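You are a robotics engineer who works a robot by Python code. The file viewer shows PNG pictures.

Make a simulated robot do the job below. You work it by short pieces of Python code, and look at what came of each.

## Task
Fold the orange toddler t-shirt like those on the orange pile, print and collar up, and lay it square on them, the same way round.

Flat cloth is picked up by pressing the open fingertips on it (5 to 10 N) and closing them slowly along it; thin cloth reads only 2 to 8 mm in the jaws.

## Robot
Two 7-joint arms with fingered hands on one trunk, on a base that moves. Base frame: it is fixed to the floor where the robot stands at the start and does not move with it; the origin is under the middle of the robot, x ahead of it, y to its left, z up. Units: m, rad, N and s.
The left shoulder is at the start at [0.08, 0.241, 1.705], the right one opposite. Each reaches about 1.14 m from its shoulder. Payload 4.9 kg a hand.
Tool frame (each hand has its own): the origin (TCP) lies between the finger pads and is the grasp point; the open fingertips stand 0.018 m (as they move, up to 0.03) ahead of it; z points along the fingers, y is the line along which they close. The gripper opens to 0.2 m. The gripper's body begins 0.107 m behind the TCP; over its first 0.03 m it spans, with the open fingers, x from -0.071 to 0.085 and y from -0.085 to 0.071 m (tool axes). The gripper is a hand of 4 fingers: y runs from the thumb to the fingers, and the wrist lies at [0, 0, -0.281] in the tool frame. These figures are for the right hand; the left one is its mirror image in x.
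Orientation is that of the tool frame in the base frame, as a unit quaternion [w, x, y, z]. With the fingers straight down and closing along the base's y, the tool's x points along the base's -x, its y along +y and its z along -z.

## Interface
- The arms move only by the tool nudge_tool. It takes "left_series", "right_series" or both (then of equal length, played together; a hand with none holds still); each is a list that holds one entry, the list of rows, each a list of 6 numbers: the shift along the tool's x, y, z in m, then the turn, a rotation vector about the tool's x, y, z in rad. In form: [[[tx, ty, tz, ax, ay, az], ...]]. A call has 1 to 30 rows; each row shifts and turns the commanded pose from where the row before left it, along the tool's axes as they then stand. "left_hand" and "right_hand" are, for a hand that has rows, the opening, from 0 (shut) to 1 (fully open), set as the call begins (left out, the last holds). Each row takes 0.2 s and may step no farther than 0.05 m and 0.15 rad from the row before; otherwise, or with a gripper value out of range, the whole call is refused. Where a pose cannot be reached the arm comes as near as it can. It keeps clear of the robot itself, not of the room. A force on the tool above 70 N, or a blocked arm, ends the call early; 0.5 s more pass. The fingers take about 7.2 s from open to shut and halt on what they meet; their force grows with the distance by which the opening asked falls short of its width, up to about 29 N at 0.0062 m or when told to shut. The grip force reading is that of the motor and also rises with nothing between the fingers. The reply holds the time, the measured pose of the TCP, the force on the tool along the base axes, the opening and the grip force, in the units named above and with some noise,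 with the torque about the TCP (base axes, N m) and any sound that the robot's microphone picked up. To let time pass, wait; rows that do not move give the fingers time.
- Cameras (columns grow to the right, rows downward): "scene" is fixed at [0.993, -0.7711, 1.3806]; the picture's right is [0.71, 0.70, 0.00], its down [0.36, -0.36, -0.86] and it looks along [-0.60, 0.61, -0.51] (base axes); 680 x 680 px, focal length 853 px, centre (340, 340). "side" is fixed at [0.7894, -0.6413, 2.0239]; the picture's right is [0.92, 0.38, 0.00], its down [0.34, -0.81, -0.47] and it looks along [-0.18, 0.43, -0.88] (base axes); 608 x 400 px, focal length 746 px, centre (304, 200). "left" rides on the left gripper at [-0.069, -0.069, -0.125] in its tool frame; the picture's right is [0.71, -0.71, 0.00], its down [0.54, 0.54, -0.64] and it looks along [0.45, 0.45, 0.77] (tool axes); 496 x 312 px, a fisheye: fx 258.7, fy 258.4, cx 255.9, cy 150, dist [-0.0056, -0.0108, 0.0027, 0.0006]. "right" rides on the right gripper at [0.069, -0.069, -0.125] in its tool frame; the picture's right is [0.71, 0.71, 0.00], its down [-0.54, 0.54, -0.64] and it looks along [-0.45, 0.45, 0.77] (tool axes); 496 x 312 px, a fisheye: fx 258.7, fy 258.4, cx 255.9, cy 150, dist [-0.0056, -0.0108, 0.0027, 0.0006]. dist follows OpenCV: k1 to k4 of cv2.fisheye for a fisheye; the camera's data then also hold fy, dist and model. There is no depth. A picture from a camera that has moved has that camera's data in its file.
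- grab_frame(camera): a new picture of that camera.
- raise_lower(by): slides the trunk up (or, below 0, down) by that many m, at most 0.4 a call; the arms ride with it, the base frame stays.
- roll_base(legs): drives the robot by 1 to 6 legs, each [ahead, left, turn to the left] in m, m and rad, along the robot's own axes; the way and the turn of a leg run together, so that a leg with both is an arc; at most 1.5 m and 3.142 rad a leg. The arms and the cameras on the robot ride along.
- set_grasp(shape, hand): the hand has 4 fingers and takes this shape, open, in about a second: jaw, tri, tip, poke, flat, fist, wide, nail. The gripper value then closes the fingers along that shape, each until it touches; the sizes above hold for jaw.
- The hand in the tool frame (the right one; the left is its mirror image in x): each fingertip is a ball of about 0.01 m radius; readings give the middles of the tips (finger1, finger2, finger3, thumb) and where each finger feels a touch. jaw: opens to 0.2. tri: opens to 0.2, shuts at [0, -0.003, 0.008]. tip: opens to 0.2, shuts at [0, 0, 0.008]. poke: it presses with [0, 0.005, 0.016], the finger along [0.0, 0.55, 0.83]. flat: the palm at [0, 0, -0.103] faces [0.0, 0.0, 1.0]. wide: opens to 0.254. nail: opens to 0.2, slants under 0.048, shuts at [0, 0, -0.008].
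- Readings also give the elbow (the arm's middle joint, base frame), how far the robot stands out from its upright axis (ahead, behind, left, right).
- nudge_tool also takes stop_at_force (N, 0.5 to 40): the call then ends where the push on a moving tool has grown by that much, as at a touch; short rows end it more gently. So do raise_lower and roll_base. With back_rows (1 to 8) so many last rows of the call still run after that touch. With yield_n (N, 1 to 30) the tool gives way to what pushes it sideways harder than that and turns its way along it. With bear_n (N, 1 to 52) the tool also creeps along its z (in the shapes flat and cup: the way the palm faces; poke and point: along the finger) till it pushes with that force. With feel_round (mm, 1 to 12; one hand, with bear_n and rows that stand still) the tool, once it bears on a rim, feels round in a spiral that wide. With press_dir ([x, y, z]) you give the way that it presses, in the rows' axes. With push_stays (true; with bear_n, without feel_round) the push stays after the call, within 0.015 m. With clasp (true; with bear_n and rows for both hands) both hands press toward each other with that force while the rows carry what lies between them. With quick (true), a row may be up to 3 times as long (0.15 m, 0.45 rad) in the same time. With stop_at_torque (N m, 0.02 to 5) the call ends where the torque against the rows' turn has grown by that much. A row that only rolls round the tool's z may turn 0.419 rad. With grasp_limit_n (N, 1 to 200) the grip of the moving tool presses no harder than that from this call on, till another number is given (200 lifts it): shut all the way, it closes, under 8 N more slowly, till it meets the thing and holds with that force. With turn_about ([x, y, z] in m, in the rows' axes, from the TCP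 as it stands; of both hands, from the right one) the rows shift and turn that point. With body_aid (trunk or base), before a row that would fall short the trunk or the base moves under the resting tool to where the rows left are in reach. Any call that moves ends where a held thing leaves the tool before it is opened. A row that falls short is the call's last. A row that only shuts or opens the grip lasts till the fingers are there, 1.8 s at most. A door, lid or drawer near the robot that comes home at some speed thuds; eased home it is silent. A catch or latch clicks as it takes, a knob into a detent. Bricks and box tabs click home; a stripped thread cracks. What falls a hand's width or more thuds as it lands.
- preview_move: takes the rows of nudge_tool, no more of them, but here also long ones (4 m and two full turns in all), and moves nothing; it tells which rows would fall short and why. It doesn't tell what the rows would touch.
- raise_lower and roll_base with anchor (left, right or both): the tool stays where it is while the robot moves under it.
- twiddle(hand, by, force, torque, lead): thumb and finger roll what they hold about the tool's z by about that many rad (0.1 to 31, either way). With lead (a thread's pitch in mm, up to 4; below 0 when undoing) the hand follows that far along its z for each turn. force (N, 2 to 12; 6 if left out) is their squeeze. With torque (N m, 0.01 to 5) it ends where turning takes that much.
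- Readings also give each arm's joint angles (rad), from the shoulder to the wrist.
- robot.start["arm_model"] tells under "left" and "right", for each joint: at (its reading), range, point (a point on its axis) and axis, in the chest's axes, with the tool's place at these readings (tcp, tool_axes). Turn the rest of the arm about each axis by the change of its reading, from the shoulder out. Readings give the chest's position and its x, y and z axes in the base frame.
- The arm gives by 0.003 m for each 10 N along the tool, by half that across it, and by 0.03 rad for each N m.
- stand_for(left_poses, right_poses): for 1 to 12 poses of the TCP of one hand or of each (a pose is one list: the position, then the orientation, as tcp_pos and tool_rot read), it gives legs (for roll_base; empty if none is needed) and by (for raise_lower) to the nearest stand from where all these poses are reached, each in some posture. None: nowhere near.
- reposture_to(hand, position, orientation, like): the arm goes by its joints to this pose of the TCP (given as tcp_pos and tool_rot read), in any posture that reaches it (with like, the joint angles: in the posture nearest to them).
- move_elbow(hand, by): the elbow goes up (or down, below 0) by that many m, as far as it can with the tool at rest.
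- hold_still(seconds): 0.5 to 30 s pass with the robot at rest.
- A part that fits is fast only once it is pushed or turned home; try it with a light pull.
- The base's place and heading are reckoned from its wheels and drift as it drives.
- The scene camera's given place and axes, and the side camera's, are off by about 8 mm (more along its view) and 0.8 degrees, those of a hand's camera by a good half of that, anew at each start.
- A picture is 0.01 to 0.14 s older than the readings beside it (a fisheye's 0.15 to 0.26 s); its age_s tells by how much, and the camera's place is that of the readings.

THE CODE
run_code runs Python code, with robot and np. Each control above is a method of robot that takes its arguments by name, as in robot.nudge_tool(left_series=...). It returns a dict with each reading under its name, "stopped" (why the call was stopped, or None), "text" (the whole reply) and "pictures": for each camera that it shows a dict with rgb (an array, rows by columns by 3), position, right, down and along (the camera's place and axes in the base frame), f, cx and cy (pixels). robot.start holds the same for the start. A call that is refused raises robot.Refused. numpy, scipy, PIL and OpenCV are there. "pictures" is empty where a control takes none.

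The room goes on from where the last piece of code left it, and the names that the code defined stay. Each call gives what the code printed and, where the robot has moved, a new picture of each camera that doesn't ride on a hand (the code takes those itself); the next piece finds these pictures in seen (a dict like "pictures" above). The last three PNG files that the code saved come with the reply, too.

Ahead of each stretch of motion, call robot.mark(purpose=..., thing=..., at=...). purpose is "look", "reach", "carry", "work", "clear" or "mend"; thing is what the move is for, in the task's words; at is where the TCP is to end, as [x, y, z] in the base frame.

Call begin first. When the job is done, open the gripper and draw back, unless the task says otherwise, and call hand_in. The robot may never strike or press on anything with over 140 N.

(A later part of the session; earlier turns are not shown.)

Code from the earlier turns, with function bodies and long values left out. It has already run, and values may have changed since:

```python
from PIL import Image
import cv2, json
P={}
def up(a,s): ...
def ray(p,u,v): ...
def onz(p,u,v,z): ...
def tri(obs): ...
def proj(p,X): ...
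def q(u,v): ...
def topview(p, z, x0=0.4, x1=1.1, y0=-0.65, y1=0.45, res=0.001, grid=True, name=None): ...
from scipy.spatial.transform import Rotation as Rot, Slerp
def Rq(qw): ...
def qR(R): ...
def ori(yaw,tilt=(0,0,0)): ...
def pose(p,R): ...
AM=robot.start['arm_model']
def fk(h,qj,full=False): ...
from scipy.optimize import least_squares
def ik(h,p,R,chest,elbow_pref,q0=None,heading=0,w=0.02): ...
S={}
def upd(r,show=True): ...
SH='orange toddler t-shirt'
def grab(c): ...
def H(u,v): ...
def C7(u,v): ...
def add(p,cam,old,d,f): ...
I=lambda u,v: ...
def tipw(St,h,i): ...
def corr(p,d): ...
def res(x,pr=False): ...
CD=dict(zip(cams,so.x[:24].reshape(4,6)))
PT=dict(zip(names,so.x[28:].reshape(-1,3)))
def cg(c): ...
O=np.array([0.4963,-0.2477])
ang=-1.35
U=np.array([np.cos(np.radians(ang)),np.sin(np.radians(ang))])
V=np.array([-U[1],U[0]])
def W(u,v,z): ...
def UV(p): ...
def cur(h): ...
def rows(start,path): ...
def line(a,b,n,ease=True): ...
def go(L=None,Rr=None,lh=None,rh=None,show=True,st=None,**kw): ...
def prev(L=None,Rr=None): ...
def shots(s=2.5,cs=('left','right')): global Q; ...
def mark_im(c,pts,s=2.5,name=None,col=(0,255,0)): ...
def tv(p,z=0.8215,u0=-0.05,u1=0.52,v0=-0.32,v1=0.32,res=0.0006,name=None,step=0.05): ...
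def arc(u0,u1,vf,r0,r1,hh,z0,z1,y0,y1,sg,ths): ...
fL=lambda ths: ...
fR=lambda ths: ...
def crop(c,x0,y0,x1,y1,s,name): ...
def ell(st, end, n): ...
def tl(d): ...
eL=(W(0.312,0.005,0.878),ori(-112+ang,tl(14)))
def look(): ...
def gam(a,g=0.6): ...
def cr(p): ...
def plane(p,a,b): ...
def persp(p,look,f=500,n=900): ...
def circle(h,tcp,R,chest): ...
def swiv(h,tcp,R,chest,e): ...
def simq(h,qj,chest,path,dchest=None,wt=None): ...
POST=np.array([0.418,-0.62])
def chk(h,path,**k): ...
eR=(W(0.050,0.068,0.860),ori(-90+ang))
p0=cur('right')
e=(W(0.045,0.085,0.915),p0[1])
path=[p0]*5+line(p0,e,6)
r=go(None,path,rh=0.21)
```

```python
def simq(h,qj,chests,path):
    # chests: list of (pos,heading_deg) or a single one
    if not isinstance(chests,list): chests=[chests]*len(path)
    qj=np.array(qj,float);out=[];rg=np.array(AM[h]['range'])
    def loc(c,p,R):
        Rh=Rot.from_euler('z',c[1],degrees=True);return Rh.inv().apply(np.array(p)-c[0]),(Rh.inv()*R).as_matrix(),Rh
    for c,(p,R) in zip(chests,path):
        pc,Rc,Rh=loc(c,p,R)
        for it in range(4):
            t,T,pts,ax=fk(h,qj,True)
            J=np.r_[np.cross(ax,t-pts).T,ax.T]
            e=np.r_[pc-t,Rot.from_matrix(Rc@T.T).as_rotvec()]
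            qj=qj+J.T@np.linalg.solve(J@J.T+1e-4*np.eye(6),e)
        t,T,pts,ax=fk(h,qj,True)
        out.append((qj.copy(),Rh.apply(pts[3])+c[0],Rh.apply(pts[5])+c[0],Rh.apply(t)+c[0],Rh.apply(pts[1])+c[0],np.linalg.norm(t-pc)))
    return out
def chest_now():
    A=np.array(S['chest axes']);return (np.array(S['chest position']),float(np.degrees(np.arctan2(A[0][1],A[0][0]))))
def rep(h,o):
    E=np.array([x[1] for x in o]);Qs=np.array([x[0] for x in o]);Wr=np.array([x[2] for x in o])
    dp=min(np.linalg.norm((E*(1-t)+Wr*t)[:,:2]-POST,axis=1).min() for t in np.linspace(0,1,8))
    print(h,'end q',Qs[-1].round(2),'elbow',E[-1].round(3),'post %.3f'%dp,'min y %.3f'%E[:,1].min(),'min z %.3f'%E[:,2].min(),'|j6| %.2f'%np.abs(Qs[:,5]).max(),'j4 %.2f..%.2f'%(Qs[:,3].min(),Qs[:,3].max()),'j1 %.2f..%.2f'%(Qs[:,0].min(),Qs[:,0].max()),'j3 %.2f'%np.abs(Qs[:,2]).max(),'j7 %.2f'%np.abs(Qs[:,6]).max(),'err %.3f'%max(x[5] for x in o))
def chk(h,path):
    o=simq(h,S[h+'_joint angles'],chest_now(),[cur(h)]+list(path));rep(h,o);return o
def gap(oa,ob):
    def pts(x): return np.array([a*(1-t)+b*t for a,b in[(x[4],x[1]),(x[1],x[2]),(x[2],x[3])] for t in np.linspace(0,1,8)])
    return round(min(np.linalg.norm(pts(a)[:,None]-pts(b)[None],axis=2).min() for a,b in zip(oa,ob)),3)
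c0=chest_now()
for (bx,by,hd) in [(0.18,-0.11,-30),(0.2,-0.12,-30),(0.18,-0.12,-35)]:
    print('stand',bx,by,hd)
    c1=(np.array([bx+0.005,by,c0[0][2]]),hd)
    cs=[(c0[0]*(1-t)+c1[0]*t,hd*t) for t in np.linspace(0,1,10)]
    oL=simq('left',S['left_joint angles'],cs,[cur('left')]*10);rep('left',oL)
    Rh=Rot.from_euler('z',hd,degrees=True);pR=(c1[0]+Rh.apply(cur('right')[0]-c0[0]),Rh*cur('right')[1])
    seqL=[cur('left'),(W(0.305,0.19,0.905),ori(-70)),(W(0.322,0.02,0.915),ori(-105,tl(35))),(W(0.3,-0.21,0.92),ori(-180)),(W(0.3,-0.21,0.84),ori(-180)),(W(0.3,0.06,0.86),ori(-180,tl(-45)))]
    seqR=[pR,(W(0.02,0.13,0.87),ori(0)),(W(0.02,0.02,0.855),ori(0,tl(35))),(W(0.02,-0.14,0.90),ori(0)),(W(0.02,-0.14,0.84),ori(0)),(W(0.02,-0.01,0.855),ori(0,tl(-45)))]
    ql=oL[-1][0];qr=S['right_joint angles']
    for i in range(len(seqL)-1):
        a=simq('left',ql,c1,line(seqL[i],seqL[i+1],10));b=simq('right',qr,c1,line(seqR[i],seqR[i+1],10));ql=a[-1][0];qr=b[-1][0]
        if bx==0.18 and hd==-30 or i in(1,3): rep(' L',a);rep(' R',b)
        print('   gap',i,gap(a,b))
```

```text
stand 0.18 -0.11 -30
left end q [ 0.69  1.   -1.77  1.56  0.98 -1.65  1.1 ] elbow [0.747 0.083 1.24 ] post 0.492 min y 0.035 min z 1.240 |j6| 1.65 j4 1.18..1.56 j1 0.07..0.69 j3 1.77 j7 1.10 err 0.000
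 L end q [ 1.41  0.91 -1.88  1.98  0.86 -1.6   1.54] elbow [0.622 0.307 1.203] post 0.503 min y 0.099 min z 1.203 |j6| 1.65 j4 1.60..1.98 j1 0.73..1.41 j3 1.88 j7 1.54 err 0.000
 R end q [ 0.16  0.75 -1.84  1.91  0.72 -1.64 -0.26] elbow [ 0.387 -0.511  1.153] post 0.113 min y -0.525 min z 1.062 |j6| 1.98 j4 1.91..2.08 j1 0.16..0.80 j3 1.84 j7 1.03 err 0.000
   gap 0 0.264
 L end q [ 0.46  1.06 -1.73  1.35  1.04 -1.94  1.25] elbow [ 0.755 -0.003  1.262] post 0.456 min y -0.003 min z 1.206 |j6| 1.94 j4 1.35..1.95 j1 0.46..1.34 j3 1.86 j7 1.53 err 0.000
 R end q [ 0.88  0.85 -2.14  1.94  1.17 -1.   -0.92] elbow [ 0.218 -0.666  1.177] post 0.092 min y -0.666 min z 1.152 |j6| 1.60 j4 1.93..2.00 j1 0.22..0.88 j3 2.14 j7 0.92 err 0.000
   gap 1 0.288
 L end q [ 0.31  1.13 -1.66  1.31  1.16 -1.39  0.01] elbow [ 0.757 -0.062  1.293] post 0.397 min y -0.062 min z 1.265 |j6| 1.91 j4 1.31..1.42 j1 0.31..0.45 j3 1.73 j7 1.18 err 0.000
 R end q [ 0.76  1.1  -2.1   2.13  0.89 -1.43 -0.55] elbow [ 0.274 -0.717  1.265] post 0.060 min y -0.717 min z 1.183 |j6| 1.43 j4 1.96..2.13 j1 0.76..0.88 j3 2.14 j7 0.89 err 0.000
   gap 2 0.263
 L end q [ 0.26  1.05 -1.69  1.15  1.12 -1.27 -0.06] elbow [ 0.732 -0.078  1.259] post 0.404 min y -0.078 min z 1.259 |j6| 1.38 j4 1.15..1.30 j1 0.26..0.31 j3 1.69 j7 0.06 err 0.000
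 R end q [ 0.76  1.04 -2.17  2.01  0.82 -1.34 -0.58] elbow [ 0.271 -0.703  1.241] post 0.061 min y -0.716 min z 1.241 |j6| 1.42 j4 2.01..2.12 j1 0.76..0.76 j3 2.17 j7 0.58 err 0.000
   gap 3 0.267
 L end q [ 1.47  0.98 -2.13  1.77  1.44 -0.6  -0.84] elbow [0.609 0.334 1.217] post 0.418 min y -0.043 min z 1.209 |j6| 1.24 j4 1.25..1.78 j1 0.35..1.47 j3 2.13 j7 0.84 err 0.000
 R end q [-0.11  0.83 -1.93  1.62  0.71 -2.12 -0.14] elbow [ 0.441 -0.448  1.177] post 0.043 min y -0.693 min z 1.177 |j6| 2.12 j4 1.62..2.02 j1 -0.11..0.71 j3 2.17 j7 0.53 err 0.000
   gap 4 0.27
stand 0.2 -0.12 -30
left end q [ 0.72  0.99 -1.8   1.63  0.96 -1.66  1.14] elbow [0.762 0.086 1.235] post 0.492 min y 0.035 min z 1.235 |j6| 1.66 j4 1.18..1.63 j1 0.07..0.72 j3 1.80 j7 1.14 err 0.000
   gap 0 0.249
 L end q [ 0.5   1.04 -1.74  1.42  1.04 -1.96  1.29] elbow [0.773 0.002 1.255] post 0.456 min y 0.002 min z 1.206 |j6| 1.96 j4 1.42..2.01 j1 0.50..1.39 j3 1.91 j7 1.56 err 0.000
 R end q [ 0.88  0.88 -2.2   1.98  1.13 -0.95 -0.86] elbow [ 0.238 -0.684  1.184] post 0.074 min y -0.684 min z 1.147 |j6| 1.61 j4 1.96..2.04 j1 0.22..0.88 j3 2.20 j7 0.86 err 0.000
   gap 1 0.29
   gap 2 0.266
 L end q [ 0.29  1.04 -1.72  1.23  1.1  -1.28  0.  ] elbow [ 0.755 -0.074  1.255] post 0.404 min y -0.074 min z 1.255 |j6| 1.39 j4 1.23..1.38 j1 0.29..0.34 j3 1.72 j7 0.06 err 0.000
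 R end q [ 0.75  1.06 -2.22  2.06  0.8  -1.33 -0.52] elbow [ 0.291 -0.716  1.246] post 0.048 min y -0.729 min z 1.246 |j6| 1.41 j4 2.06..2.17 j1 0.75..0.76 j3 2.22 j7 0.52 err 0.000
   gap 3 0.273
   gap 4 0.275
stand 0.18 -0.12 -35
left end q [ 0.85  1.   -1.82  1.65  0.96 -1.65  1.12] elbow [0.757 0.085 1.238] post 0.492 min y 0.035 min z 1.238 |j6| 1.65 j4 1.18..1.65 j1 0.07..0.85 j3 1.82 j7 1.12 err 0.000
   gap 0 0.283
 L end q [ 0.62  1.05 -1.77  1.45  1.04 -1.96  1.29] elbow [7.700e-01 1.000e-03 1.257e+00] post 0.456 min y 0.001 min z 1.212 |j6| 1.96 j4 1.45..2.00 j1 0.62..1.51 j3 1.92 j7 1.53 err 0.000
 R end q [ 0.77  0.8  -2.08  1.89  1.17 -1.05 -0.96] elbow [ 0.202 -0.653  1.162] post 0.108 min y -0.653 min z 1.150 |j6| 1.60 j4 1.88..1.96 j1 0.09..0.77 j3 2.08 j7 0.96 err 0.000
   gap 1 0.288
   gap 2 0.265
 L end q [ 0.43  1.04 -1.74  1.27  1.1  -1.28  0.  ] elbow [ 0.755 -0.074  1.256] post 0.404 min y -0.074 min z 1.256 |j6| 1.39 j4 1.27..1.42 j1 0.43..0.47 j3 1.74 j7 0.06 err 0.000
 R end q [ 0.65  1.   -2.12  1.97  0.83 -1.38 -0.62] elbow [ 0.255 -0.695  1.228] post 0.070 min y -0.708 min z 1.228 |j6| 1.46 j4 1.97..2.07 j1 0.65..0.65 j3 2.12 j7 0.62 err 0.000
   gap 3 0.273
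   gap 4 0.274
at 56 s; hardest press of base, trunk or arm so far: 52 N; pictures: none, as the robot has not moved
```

```python
import itertools,time
def metrics(o):
    E=np.array([x[1] for x in o]);Qs=np.array([x[0] for x in o]);Wr=np.array([x[2] for x in o]);Sh=np.array([x[4] for x in o])
    dp=min(min(np.linalg.norm((E*(1-t)+B*t)[:,:2]-POST,axis=1).min() for t in np.linspace(0,1,8)) for B in (Wr,Sh))
    return dict(post=dp,miny=E[:,1].min(),minz=E[:,2].min(),j6=np.abs(Qs[:,5]).max(),j4lo=Qs[:,3].min(),j4hi=Qs[:,3].max(),j1=np.abs(Qs[:,0]).max(),j3=np.abs(Qs[:,2]).max(),err=max(x[5] for x in o))
def setsw(h,qj,c,p,R,sw):
    sh=c[0]+Rot.from_euler('z',c[1],degrees=True).apply(AM[h]['point'][1]);wr=np.array(p)+R.apply([0,0,-0.281])
    d=np.linalg.norm(wr-sh);n=(wr-sh)/d;a=(0.449**2-0.415**2+d*d)/(2*d);rr=np.sqrt(max(0.449**2-a*a,0))
    dn=np.array([0,0,-1.]);dn-=n*(dn@n);dn/=np.linalg.norm(dn);o=np.cross(n,dn)*(-1 if h=='right' else 1)
    if o@Rot.from_euler('z',c[1],degrees=True).apply([0,1 if h=='left' else -1,0])<0:o=-o
    e=sh+a*n+rr*(np.cos(np.radians(sw))*dn+np.sin(np.radians(sw))*o)
    return ik(h,p,R,c[0],e,q0=np.array(qj),heading=c[1],w=0.2)[0]
seqL0=[cur('left'),(W(0.305,0.19,0.905),ori(-70)),(W(0.322,0.02,0.915),ori(-105,tl(35))),(W(0.3,-0.21,0.84),ori(-180)),(W(0.3,0.06,0.86),ori(-180,tl(-40)))]
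def trial(bx,by,hd,cz,sw=None,verbose=False):
    c1=(np.array([bx+0.005,by,cz]),hd)
    cs=[(c0[0]*(1-t)+c1[0]*t,hd*t) for t in np.linspace(0,1,5)]
    oL=simq('left',S['left_joint angles'],cs,[cur('left')]*5)
    Rh=Rot.from_euler('z',hd,degrees=True);pR=(c1[0]+Rh.apply(cur('right')[0]-c0[0]),Rh*cur('right')[1])
    seqR=[pR,(W(0.02,0.13,0.87),ori(0)),(W(0.02,0.02,0.855),ori(0,tl(20))),(W(0.02,-0.14,0.84),ori(0)),(W(0.02,-0.01,0.855),ori(0,tl(-40)))]
    ql=oL[-1][0];qr=S['right_joint angles'];A=list(oL);B=[];g=1
    for i in range(4):
        a=simq('left',ql,c1,line(seqL0[i],seqL0[i+1],5));b=simq('right',qr,c1,line(seqR[i],seqR[i+1],5));ql=a[-1][0];qr=b[-1][0];A+=a;B+=b;g=min(g,gap(a,b))
        if i==0 and sw is not None: qr=setsw('right',qr,c1,*seqR[1],sw)
        if verbose: rep(' L',a);rep(' R',b)
    f=lambda m:' '.join('%s %.2f'%kv for kv in m.items())
    mA,mB=metrics(A),metrics(B)
    print((bx,by,hd,cz,sw),'gap',g,'| L j4lo %.2f j6 %.2f err %.3f'%(mA['j4lo'],mA['j6'],mA['err']),'| R',f(mB))
t0=time.time()
for bx,by,hd,cz in [(0.25,-0.12,-30,1.6),(0.25,-0.05,-35,1.58),(0.27,-0.05,-50,1.58),(0.25,0.0,-50,1.55),(0.22,-0.1,-45,1.6)]:
    for sw in (None,0): trial(bx,by,hd,cz,sw)
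print(time.time()-t0)
```

```text
(0.25, -0.12, -30, 1.6, None) gap 0.213 | L j4lo 1.04 j6 1.84 err 0.000 | R post 0.01 miny -0.70 minz 1.18 j6 1.93 j4lo 1.51 j4hi 2.06 j1 0.81 j3 2.45 err 0.00
(0.25, -0.12, -30, 1.6, 0) gap 0.213 | L j4lo 1.04 j6 1.84 err 0.000 | R post 0.10 miny -0.58 minz 1.15 j6 1.97 j4lo 1.51 j4hi 2.06 j1 1.39 j3 2.51 err 0.00
(0.25, -0.05, -35, 1.58, None) gap 0.227 | L j4lo 0.93 j6 1.86 err 0.000 | R post 0.07 miny -0.66 minz 1.16 j6 1.92 j4lo 1.64 j4hi 2.07 j1 0.82 j3 2.40 err 0.00
(0.25, -0.05, -35, 1.58, 0) gap 0.227 | L j4lo 0.93 j6 1.86 err 0.000 | R post 0.13 miny -0.51 minz 1.14 j6 1.96 j4lo 1.64 j4hi 2.07 j1 1.48 j3 2.50 err 0.00
(0.27, -0.05, -50, 1.58, None) gap 0.266 | L j4lo 1.18 j6 1.92 err 0.000 | R post 0.12 miny -0.62 minz 1.16 j6 1.92 j4lo 1.59 j4hi 2.07 j1 0.79 j3 2.28 err 0.00
(0.27, -0.05, -50, 1.58, 0) gap 0.266 | L j4lo 1.18 j6 1.92 err 0.000 | R post 0.17 miny -0.49 minz 1.13 j6 1.92 j4lo 1.59 j4hi 2.07 j1 1.37 j3 2.50 err 0.00
(0.25, 0.0, -50, 1.55, None) gap 0.269 | L j4lo 1.13 j6 1.94 err 0.000 | R post 0.15 miny -0.58 minz 1.14 j6 1.93 j4lo 1.67 j4hi 2.07 j1 0.78 j3 2.22 err 0.00
(0.25, 0.0, -50, 1.55, 0) gap 0.269 | L j4lo 1.13 j6 1.94 err 0.000 | R post 0.19 miny -0.47 minz 1.10 j6 1.93 j4lo 1.67 j4hi 2.07 j1 1.54 j3 2.49 err 0.00
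(0.22, -0.1, -45, 1.6, None) gap 0.266 | L j4lo 1.17 j6 1.84 err 0.000 | R post 0.11 miny -0.64 minz 1.18 j6 1.92 j4lo 1.39 j4hi 2.05 j1 0.76 j3 2.22 err 0.00
(0.22, -0.1, -45, 1.6, 0) gap 0.266 | L j4lo 1.17 j6 1.84 err 0.000 | R post 0.16 miny -0.51 minz 1.15 j6 1.92 j4lo 1.39 j4hi 2.05 j1 0.95 j3 1.92 err 0.00
0.7935564517974854
at 56 s; hardest press of base, trunk or arm so far: 52 N; pictures: none, as the robot has not moved
```

```python
for bx,by,hd,cz in [(0.22,0.0,-55,1.486),(0.22,0.05,-55,1.486),(0.22,0.05,-65,1.486),(0.24,0.08,-60,1.486),(0.24,0.1,-70,1.486),(0.24,0.05,-45,1.486),(0.2,0.05,-50,1.486)]:
    for sw in (None,10): trial(bx,by,hd,cz,sw)
trial(0.23,0.06,-58,1.486,None,True)
```

```text
(0.22, 0.0, -55, 1.486, None) gap 0.27 | L j4lo 1.18 j6 2.02 err 0.000 | R post 0.17 miny -0.57 minz 1.07 j6 1.96 j4lo 1.72 j4hi 2.07 j1 0.73 j3 2.05 err 0.00
(0.22, 0.0, -55, 1.486, 10) gap 0.27 | L j4lo 1.18 j6 2.02 err 0.000 | R post 0.22 miny -0.46 minz 1.04 j6 1.95 j4lo 1.72 j4hi 2.07 j1 0.73 j3 1.89 err 0.00
(0.22, 0.05, -55, 1.486, None) gap 0.268 | L j4lo 1.14 j6 2.00 err 0.000 | R post 0.18 miny -0.53 minz 1.07 j6 1.95 j4lo 1.73 j4hi 2.07 j1 0.73 j3 2.08 err 0.00
(0.22, 0.05, -55, 1.486, 10) gap 0.268 | L j4lo 1.14 j6 2.00 err 0.000 | R post 0.25 miny -0.44 minz 1.04 j6 1.95 j4lo 1.73 j4hi 2.07 j1 0.73 j3 1.93 err 0.00
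(0.22, 0.05, -65, 1.486, None) gap 0.27 | L j4lo 1.18 j6 2.01 err 0.000 | R post 0.20 miny -0.49 minz 1.07 j6 1.95 j4lo 1.61 j4hi 2.07 j1 0.70 j3 2.02 err 0.00
(0.22, 0.05, -65, 1.486, 10) gap 0.27 | L j4lo 1.18 j6 2.01 err 0.000 | R post 0.25 miny -0.41 minz 1.05 j6 1.95 j4lo 1.61 j4hi 2.07 j1 0.70 j3 1.86 err 0.00
(0.24, 0.08, -60, 1.486, None) gap 0.27 | L j4lo 1.16 j6 2.01 err 0.000 | R post 0.20 miny -0.49 minz 1.07 j6 1.95 j4lo 1.68 j4hi 2.07 j1 0.74 j3 2.10 err 0.00
(0.24, 0.08, -60, 1.486, 10) gap 0.27 | L j4lo 1.16 j6 2.01 err 0.000 | R post 0.25 miny -0.41 minz 1.04 j6 1.95 j4lo 1.68 j4hi 2.07 j1 0.74 j3 1.95 err 0.00
(0.24, 0.1, -70, 1.486, None) gap 0.27 | L j4lo 1.18 j6 2.02 err 0.000 | R post 0.22 miny -0.43 minz 1.07 j6 1.95 j4lo 1.52 j4hi 2.06 j1 0.70 j3 2.06 err 0.00
(0.24, 0.1, -70, 1.486, 10) gap 0.27 | L j4lo 1.18 j6 2.02 err 0.000 | R post 0.25 miny -0.37 minz 1.05 j6 1.95 j4lo 1.52 j4hi 2.06 j1 0.70 j3 1.89 err 0.00
(0.24, 0.05, -45, 1.486, None) gap 0.265 | L j4lo 0.97 j6 1.98 err 0.000 | R post 0.16 miny -0.57 minz 1.07 j6 1.96 j4lo 1.87 j4hi 2.09 j1 0.78 j3 2.19 err 0.00
(0.24, 0.05, -45, 1.486, 10) gap 0.265 | L j4lo 0.97 j6 1.98 err 0.000 | R post 0.19 miny -0.47 minz 1.04 j6 1.98 j4lo 1.87 j4hi 2.09 j1 1.44 j3 2.27 err 0.00
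(0.2, 0.05, -50, 1.486, None) gap 0.263 | L j4lo 0.99 j6 1.96 err 0.000 | R post 0.18 miny -0.54 minz 1.07 j6 1.95 j4lo 1.74 j4hi 2.07 j1 0.74 j3 2.07 err 0.00
(0.2, 0.05, -50, 1.486, 10) gap 0.263 | L j4lo 0.99 j6 1.96 err 0.000 | R post 0.24 miny -0.44 minz 1.04 j6 1.95 j4lo 1.74 j4hi 2.07 j1 0.76 j3 1.92 err 0.00
 L end q [ 1.83  0.89 -2.03  2.15  0.77 -1.63  1.83] elbow [0.739 0.345 1.191] post 0.519 min y 0.130 min z 1.191 |j6| 1.70 j4 1.74..2.15 j1 1.14..1.83 j3 2.03 j7 1.83 err 0.000
 R end q [ 0.14  0.89 -1.93  1.93  0.82 -1.53 -0.66] elbow [ 0.245 -0.426  1.197] post 0.260 min y -0.426 min z 1.072 |j6| 1.95 j4 1.93..2.07 j1 0.14..0.73 j3 1.93 j7 0.86 err 0.000
 L end q [ 0.8   0.99 -1.68  1.42  1.07 -2.01  1.46] elbow [0.835 0.008 1.237] post 0.456 min y 0.008 min z 1.189 |j6| 2.01 j4 1.42..2.07 j1 0.80..1.66 j3 1.95 j7 1.80 err 0.000
 R end q [ 0.48  0.93 -1.93  1.78  1.19 -1.26 -1.18] elbow [ 0.14  -0.477  1.21 ] post 0.239 min y -0.477 min z 1.199 |j6| 1.47 j4 1.78..1.92 j1 0.21..0.48 j3 1.95 j7 1.18 err 0.000
 L end q [ 0.58  1.03 -1.67  1.18  1.09 -1.29  0.14] elbow [ 0.81  -0.072  1.252] post 0.398 min y -0.072 min z 1.243 |j6| 1.91 j4 1.18..1.41 j1 0.58..0.76 j3 1.71 j7 1.28 err 0.000
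 R end q [ 0.48  1.07 -1.98  1.71  0.99 -1.29 -1.17] elbow [ 0.141 -0.51   1.257] post 0.191 min y -0.510 min z 1.218 |j6| 1.29 j4 1.71..1.77 j1 0.48..0.48 j3 1.98 j7 1.18 err 0.000
 L end q [ 1.8   1.04 -2.3   1.99  0.8  -0.55 -0.06] elbow [0.765 0.367 1.235] post 0.438 min y 0.003 min z 1.206 |j6| 1.24 j4 1.42..1.99 j1 0.79..1.80 j3 2.30 j7 0.21 err 0.000
 R end q [-0.05  0.96 -2.08  1.75  0.53 -1.9  -0.51] elbow [ 0.306 -0.402  1.217] post 0.215 min y -0.505 min z 1.217 |j6| 1.90 j4 1.75..1.83 j1 -0.05..0.43 j3 2.08 j7 1.02 err 0.000
(0.23, 0.06, -58, 1.486, None) gap 0.269 | L j4lo 1.18 j6 2.01 err 0.000 | R post 0.19 miny -0.51 minz 1.07 j6 1.95 j4lo 1.71 j4hi 2.07 j1 0.73 j3 2.08 err 0.00
at 56 s; hardest press of base, trunk or arm so far: 52 N; pictures: none, as the robot has not moved
```

```python
def leg_to(x,y,hd):
    bx,by,bh=S['robot x, y, heading'];th=np.radians(hd)-bh
    d=Rot.from_euler('z',-(bh+th/2)).apply([x-bx,y-by,0])[:2]/np.sinc(th/2/np.pi)
    return [float(d[0]),float(d[1]),float(th)]
def notes(r): print([l for l in r['text'].split('\n') if any(w in l for w in('leant','reach','hardest','stopped','sound','heard','touch','left the'))])
lg=leg_to(0.20,0.05,-52);print(lg)
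robot.mark(purpose='mend',thing=SH,at=S['left_tcp_pos'])
r=upd(robot.roll_base(legs=[lg],anchor='left'));notes(r);print(S['robot x, y, heading'],S['chest position'])
shots(cs=());look()
```

```text
[-0.06383271382304972, 0.24770633706975634, -0.9065712110370514]
t 63.5 stopped None
  left [0.8198, -0.232, 0.8765] yaw -111.4 z [-0.    0.24 -0.97] F [-1.8, -2.2, 1.0] w 0.0 g 28.9 elb [0.81, 0.108, 1.235] q [0.911, 0.991, -1.749, 1.573, 1.0, -1.667, 1.257]
  right [0.4794, -0.236, 0.9153] yaw -141.7 z [ 0. -0. -1.] F [-0.9, -0.6, -0.1] w 0.0426 g 0.0 elb [0.091, -0.3, 1.057] q [0.829, 0.305, -1.763, 2.093, 0.326, -2.007, 1.108]
['hardest press of base, trunk or arm so far: 52 N']
[0.2057, 0.0445, -0.873] [0.2074, 0.043, 1.486]
at 63 s; hardest press of base, trunk or arm so far: 52 N; pictures: scene, side, a.png, b.png, c.png
```

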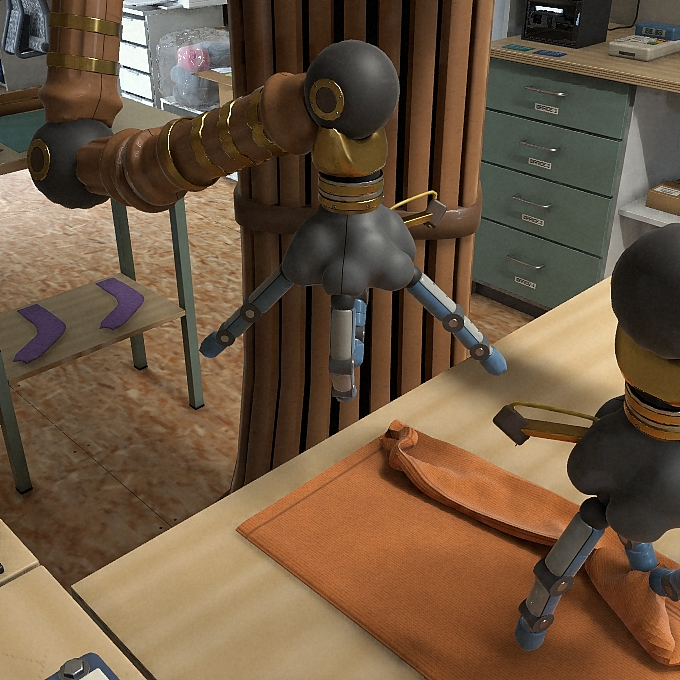

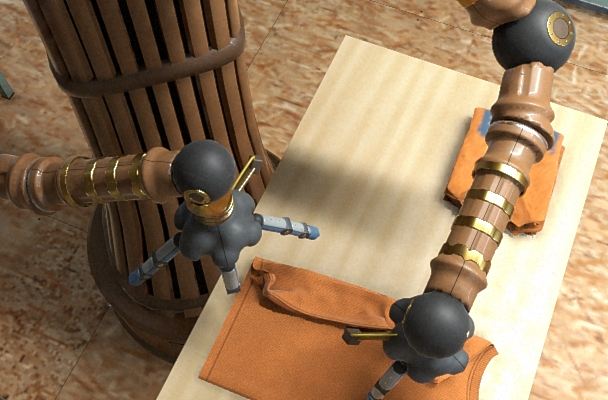

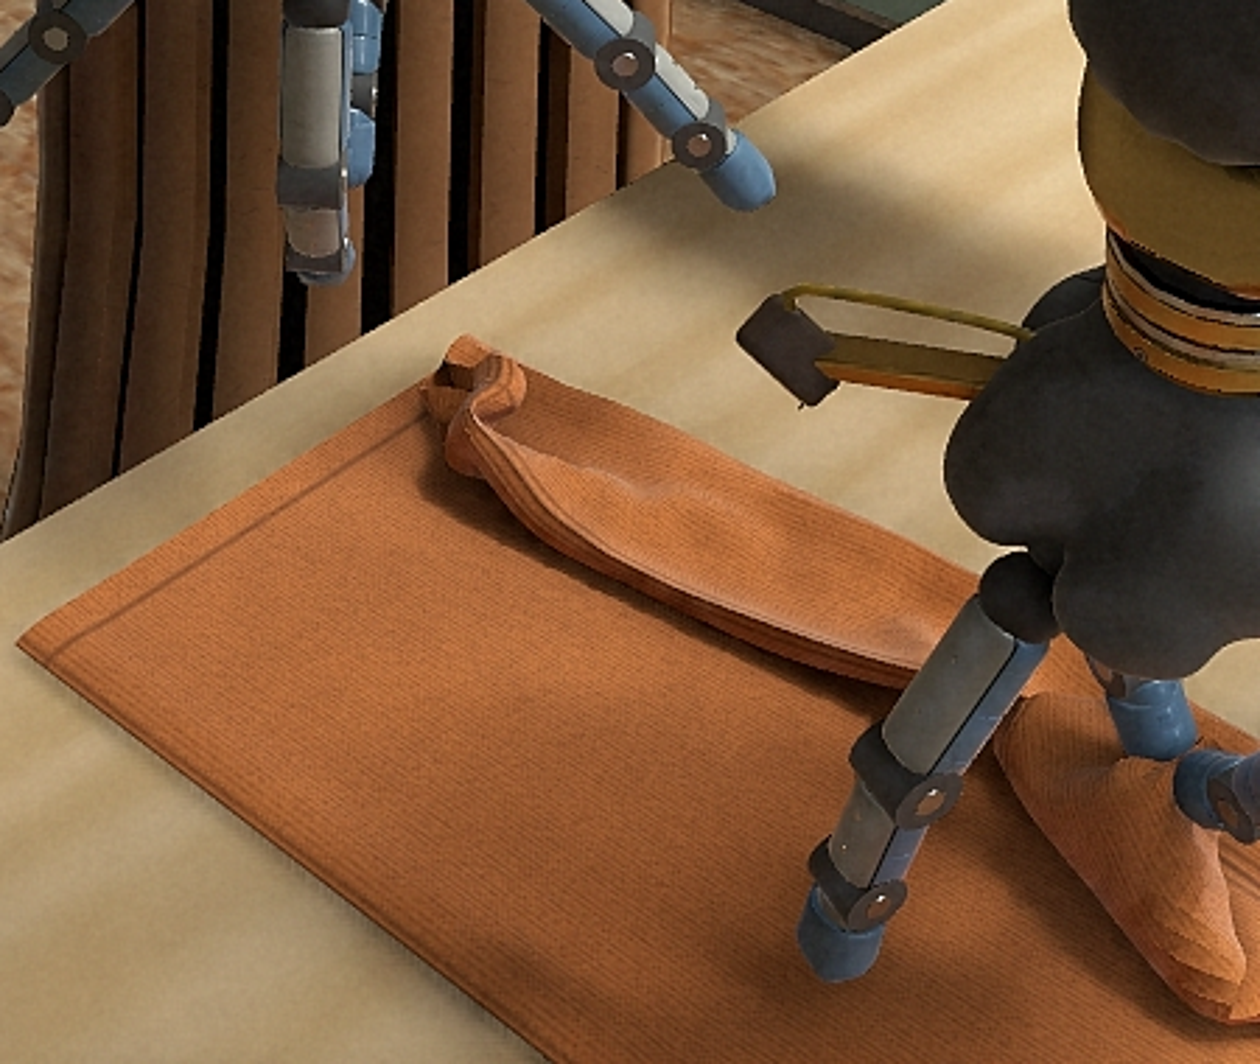

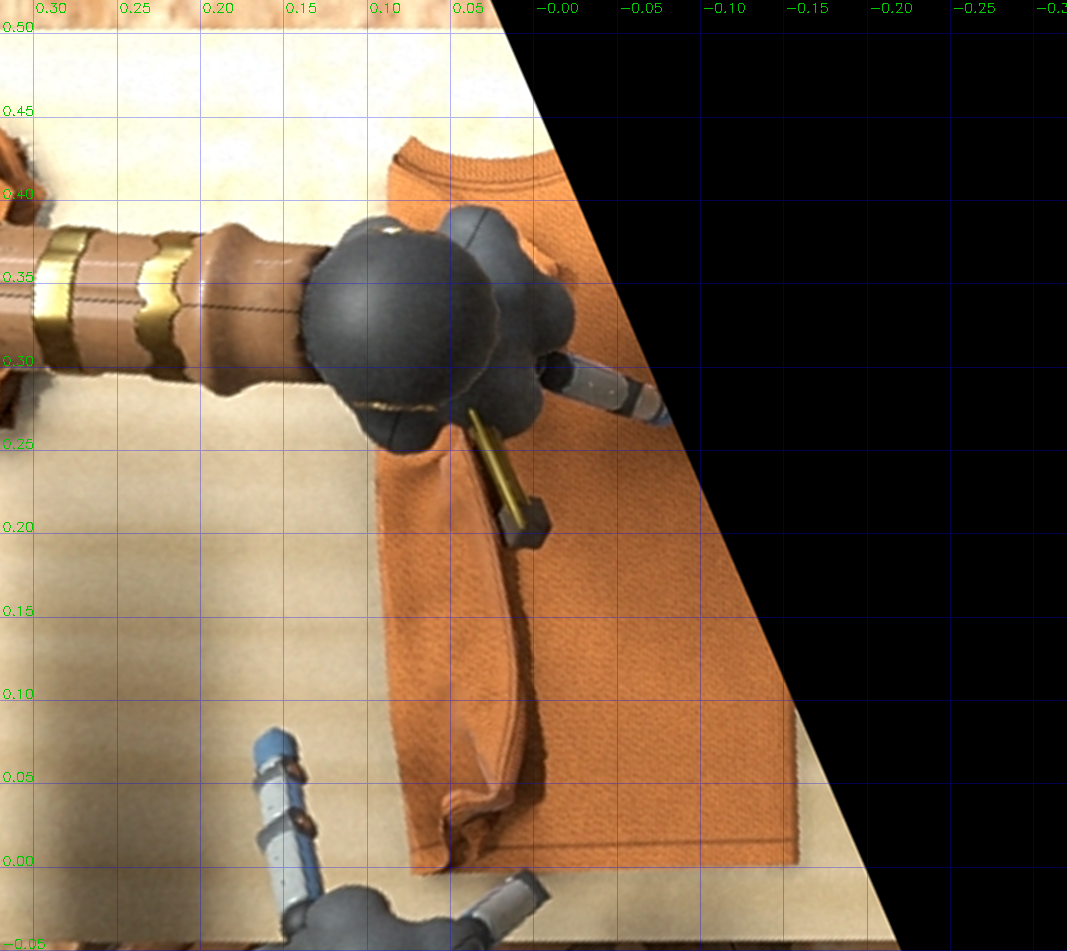

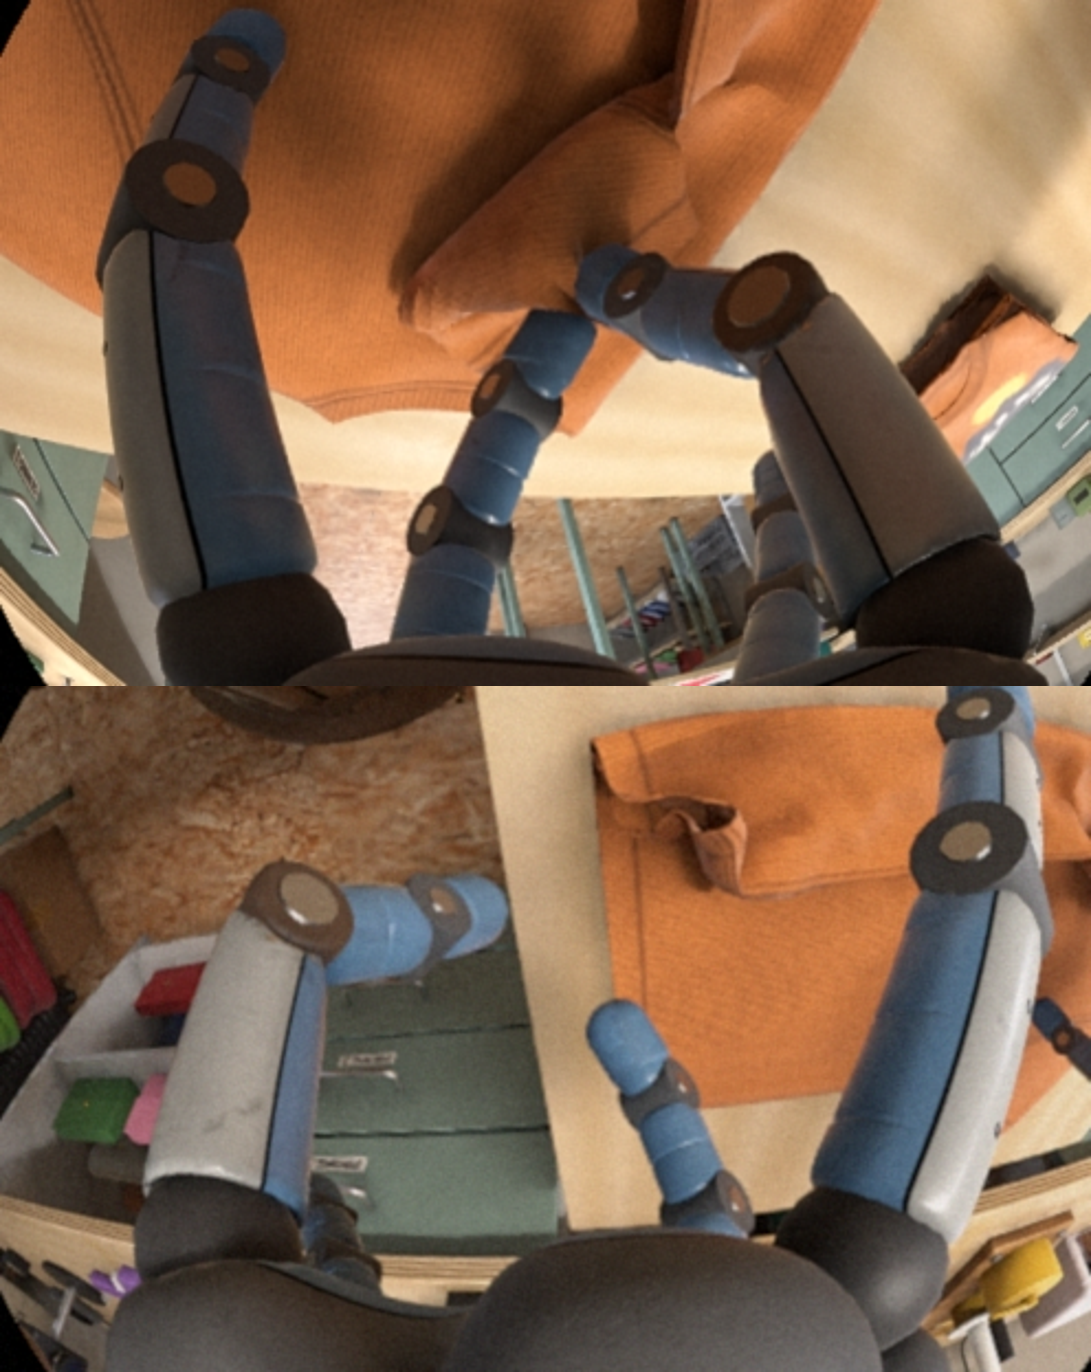

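```python
G=np.zeros(3)   # odometry = Rz(G[2]) * room + G[:2]
def toodo(X,g=None):
    g=G if g is None else g
    return Rot.from_euler('z',g[2]).apply(np.array(X)-[0.7,-0.2,0])+[0.7+g[0],-0.2+g[1],0]
def camg(p,g):
    o=dict(p);Rg=Rot.from_euler('z',g[2]);o['position']=toodo(p['position'],g)
    for k in('right','down','along'):o[k]=Rg.apply(p[k])
    return o
FX={c:corr(P[c],CD[c]) for c in('scene','side')}
def regi(tips,pts):
    def f(g):
        e=[]
        for c,X,uv in tips: e+=list(proj(camg(FX[c],g),X)[0]-uv)
        for c,X,uv in pts: e+=list(proj(Q[c],toodo(X,g))[0]-uv)
        return np.array(e)
    s_=least_squares(f,G,loss='soft_l1',x_scale=0.01);print(s_.x.round(4),f(s_.x).round(1));return s_.x
def K(u,v): return ((u+.5)/2.2-.5,((v-686 if v>686 else v)+.5)/2.2-.5)
nLroom=onz(FX['side'],497.5,352,0.822);print(UV(nLroom))
g=regi([('scene',tipw(S,'right',2),(211,346)),('scene',tipw(S,'right',0),(496,362)),('side',tipw(S,'right',2),(136,277)),('side',tipw(S,'right',0),(313,233)),('scene',tipw(S,'left',0),(528,638))],
 [('right',PT['tNR'],K(567,1230)),('left',np.r_[O+0.437*U+0.072*V,0.822],K(559,433)),('right',np.r_[O-0.004*U+0.073*V,0.826],K(592,741))])
up(Q['right']['rgb'][0:130,230:400],7).save('a.png');crop('scene',360,400,470,510,9,'b.png')
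```

```text
[0.4371 0.0745]
[ 0.0049 -0.0009  0.0215] [ 0.9  1.7  0.   3.   0.1 -0.4  0.  -0.3 -0.9 -5.4  3.7 -0.8 -7.4 -0.8
 -4.1 -3.4]
at 63 s; hardest press of base, trunk or arm so far: 52 N; pictures: a.png, b.png
```

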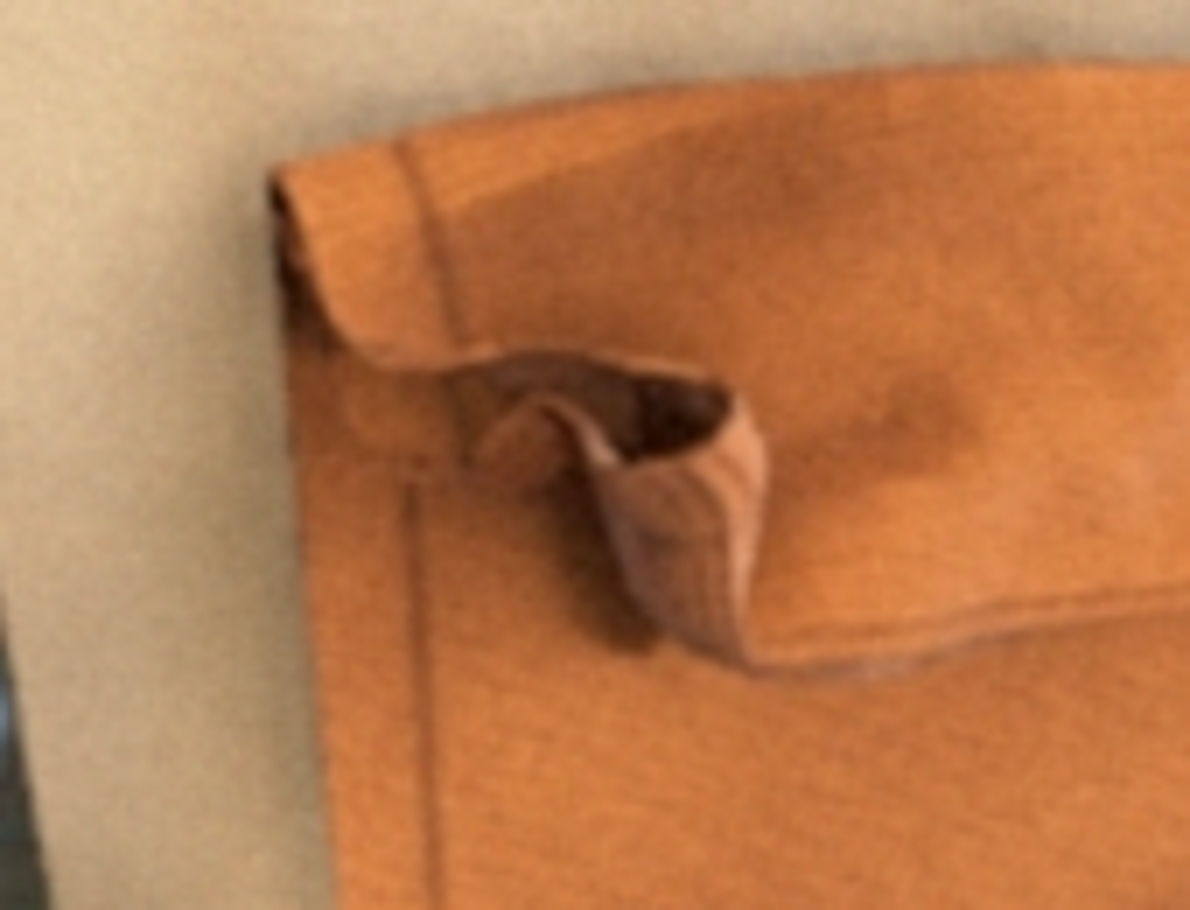

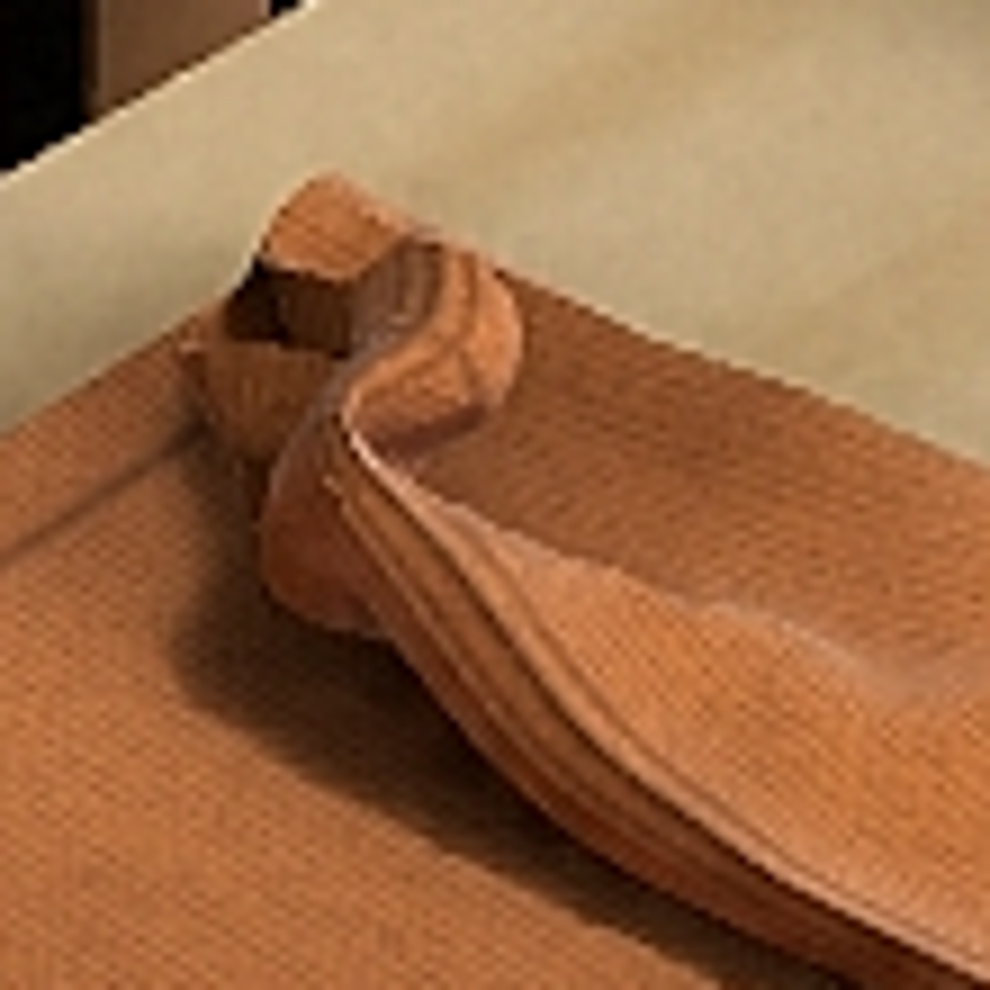

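```python
O0=O.copy();ang0=ang;PT0={k:v.copy() for k,v in PT.items()};POST0=POST.copy()
def setG(g):
    global G,O,U,V,ang,POST
    G=np.array(g);O=toodo(np.r_[O0,0])[:2];ang=ang0+np.degrees(G[2]);U=np.array([np.cos(np.radians(ang)),np.sin(np.radians(ang))]);V=np.array([-U[1],U[0]]);POST=toodo(np.r_[POST0,0])[:2]
def cg(c):
    p=corr(grab(c),CD[c]);return camg(p,G) if c in('scene','side') else p
setG(g);shots(cs=())
def overlay(c,s):
    im=np.array(up(Q[c]['rgb'],s));T=[toodo(PT0[k]) for k in('tNL','tNR','tFR','tFL','tNL')]
    for a,b in zip(T[:-1],T[1:]):
        for uv in (proj(Q[c],np.linspace(a,b,60))+.5)*s-.5:
            if np.all(np.abs(uv)<5000): cv2.circle(im,(int(round(uv[0])),int(round(uv[1]))),1,(255,0,0),-1)
    for h in('left','right'):
        for i in range(4):
            X=tipw(S,h,i);uv=(proj(Q[c],X)[0]+.5)*s-.5
            rad=0.01*Q[c]['f']*s/np.linalg.norm(X-Q[c]['position'])
            if np.all(np.abs(uv)<5000): cv2.circle(im,(int(round(uv[0])),int(round(uv[1]))),int(rad),(0,255,0),1)
    return im
Image.fromarray(overlay('scene',2)[500:]).save('a.png')
Image.fromarray(np.vstack([overlay('left',2.2),overlay('right',2.2)])).save('b.png')
Image.fromarray(np.hstack([tv(Q[c],u0=-0.08,u1=0.2,v0=-0.2,v1=0.15,res=0.0006) for c in('right','scene')])).save('c.png')
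```

```text
at 63 s; hardest press of base, trunk or arm so far: 52 N; pictures: a.png, b.png, c.png
```

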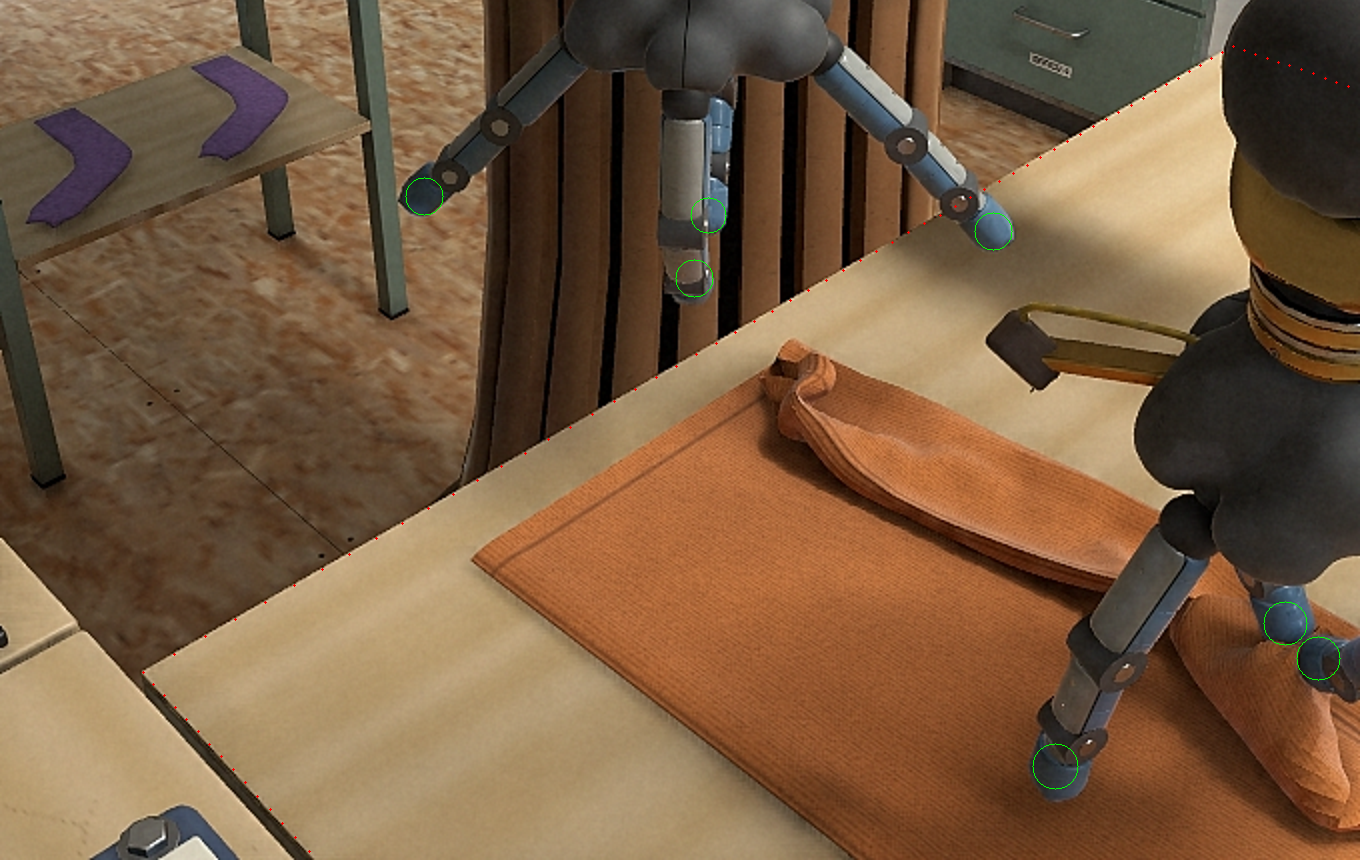

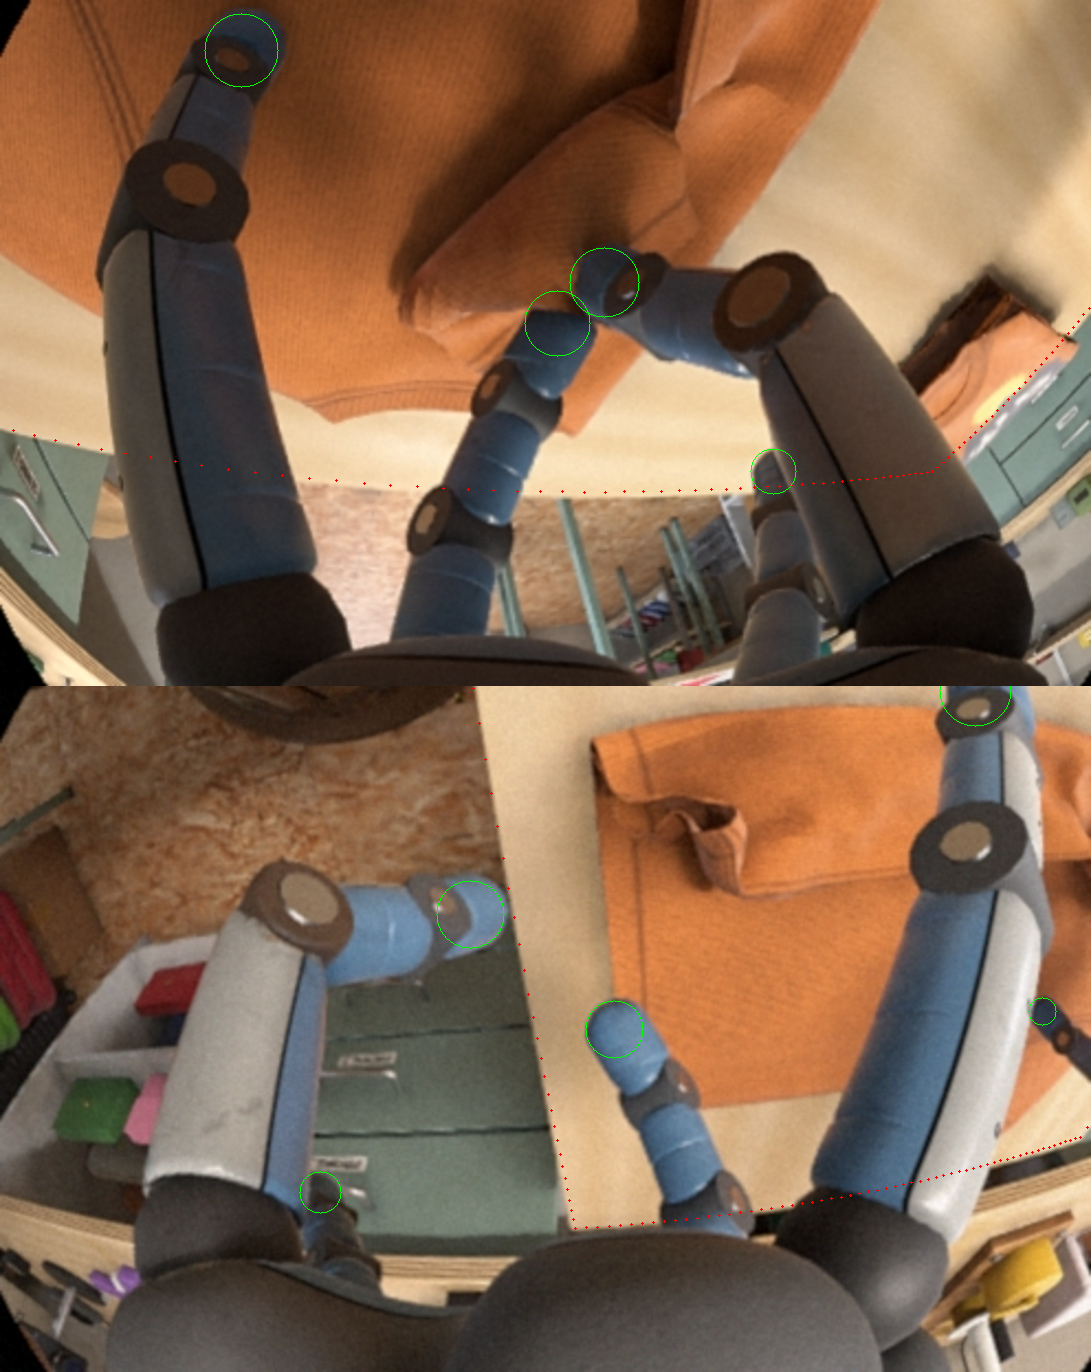

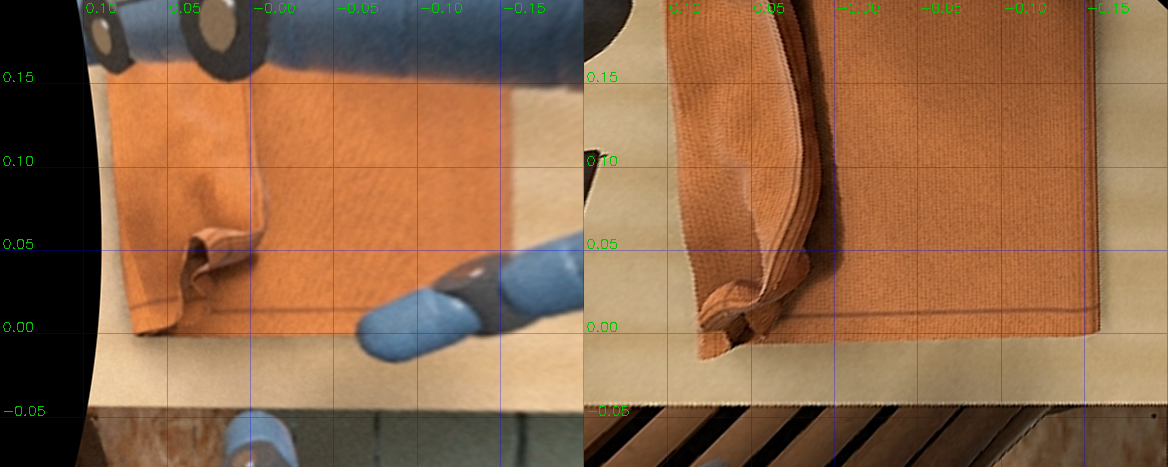

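```python
def cp(x0,y0,s): return lambda u,v:(x0+(u+.5)/s-.5,y0+(v+.5)/s-.5)
A_=cp(230,0,7);B_=cp(360,400,9)
def t3(*ob):
    X,e=tri(list(ob));return np.r_[UV(X),X[2]],e
for nm,a,b in [('tip',(732,392),(445,245)),('tip2',(615,465),(375,275)),('kink',(750,660),(345,410)),('foldtop',(280,170),(330,175)),('belly',(650,630),(275,590))]:
    print(nm,*t3((Q['right'],*A_(*a)),(Q['scene'],*B_(*b))))
crop('side',235,245,315,325,12,'a.png')
print(UV(S['left_tcp_pos']),UV(S['right_tcp_pos']),ang,S['right_joint angles'])
```

```text
tip [0.0433 0.0448 0.8586] [0.0058, 0.0058]
tip2 [0.0339 0.0371 0.8536] [0.0015, 0.0015]
kink [0.0512 0.012  0.8569] [0.0007, 0.0007]
foldtop [-0.002   0.0704  0.8328] [0.0022, 0.0022]
belly [0.0453 0.0053 0.8324] [0.001, 0.001]
[0.3175 0.0216] [-0.0229  0.0169] -0.11711333952113145 [0.829, 0.305, -1.763, 2.093, 0.326, -2.007, 1.108]
at 63 s; hardest press of base, trunk or arm so far: 52 N; pictures: a.png
```

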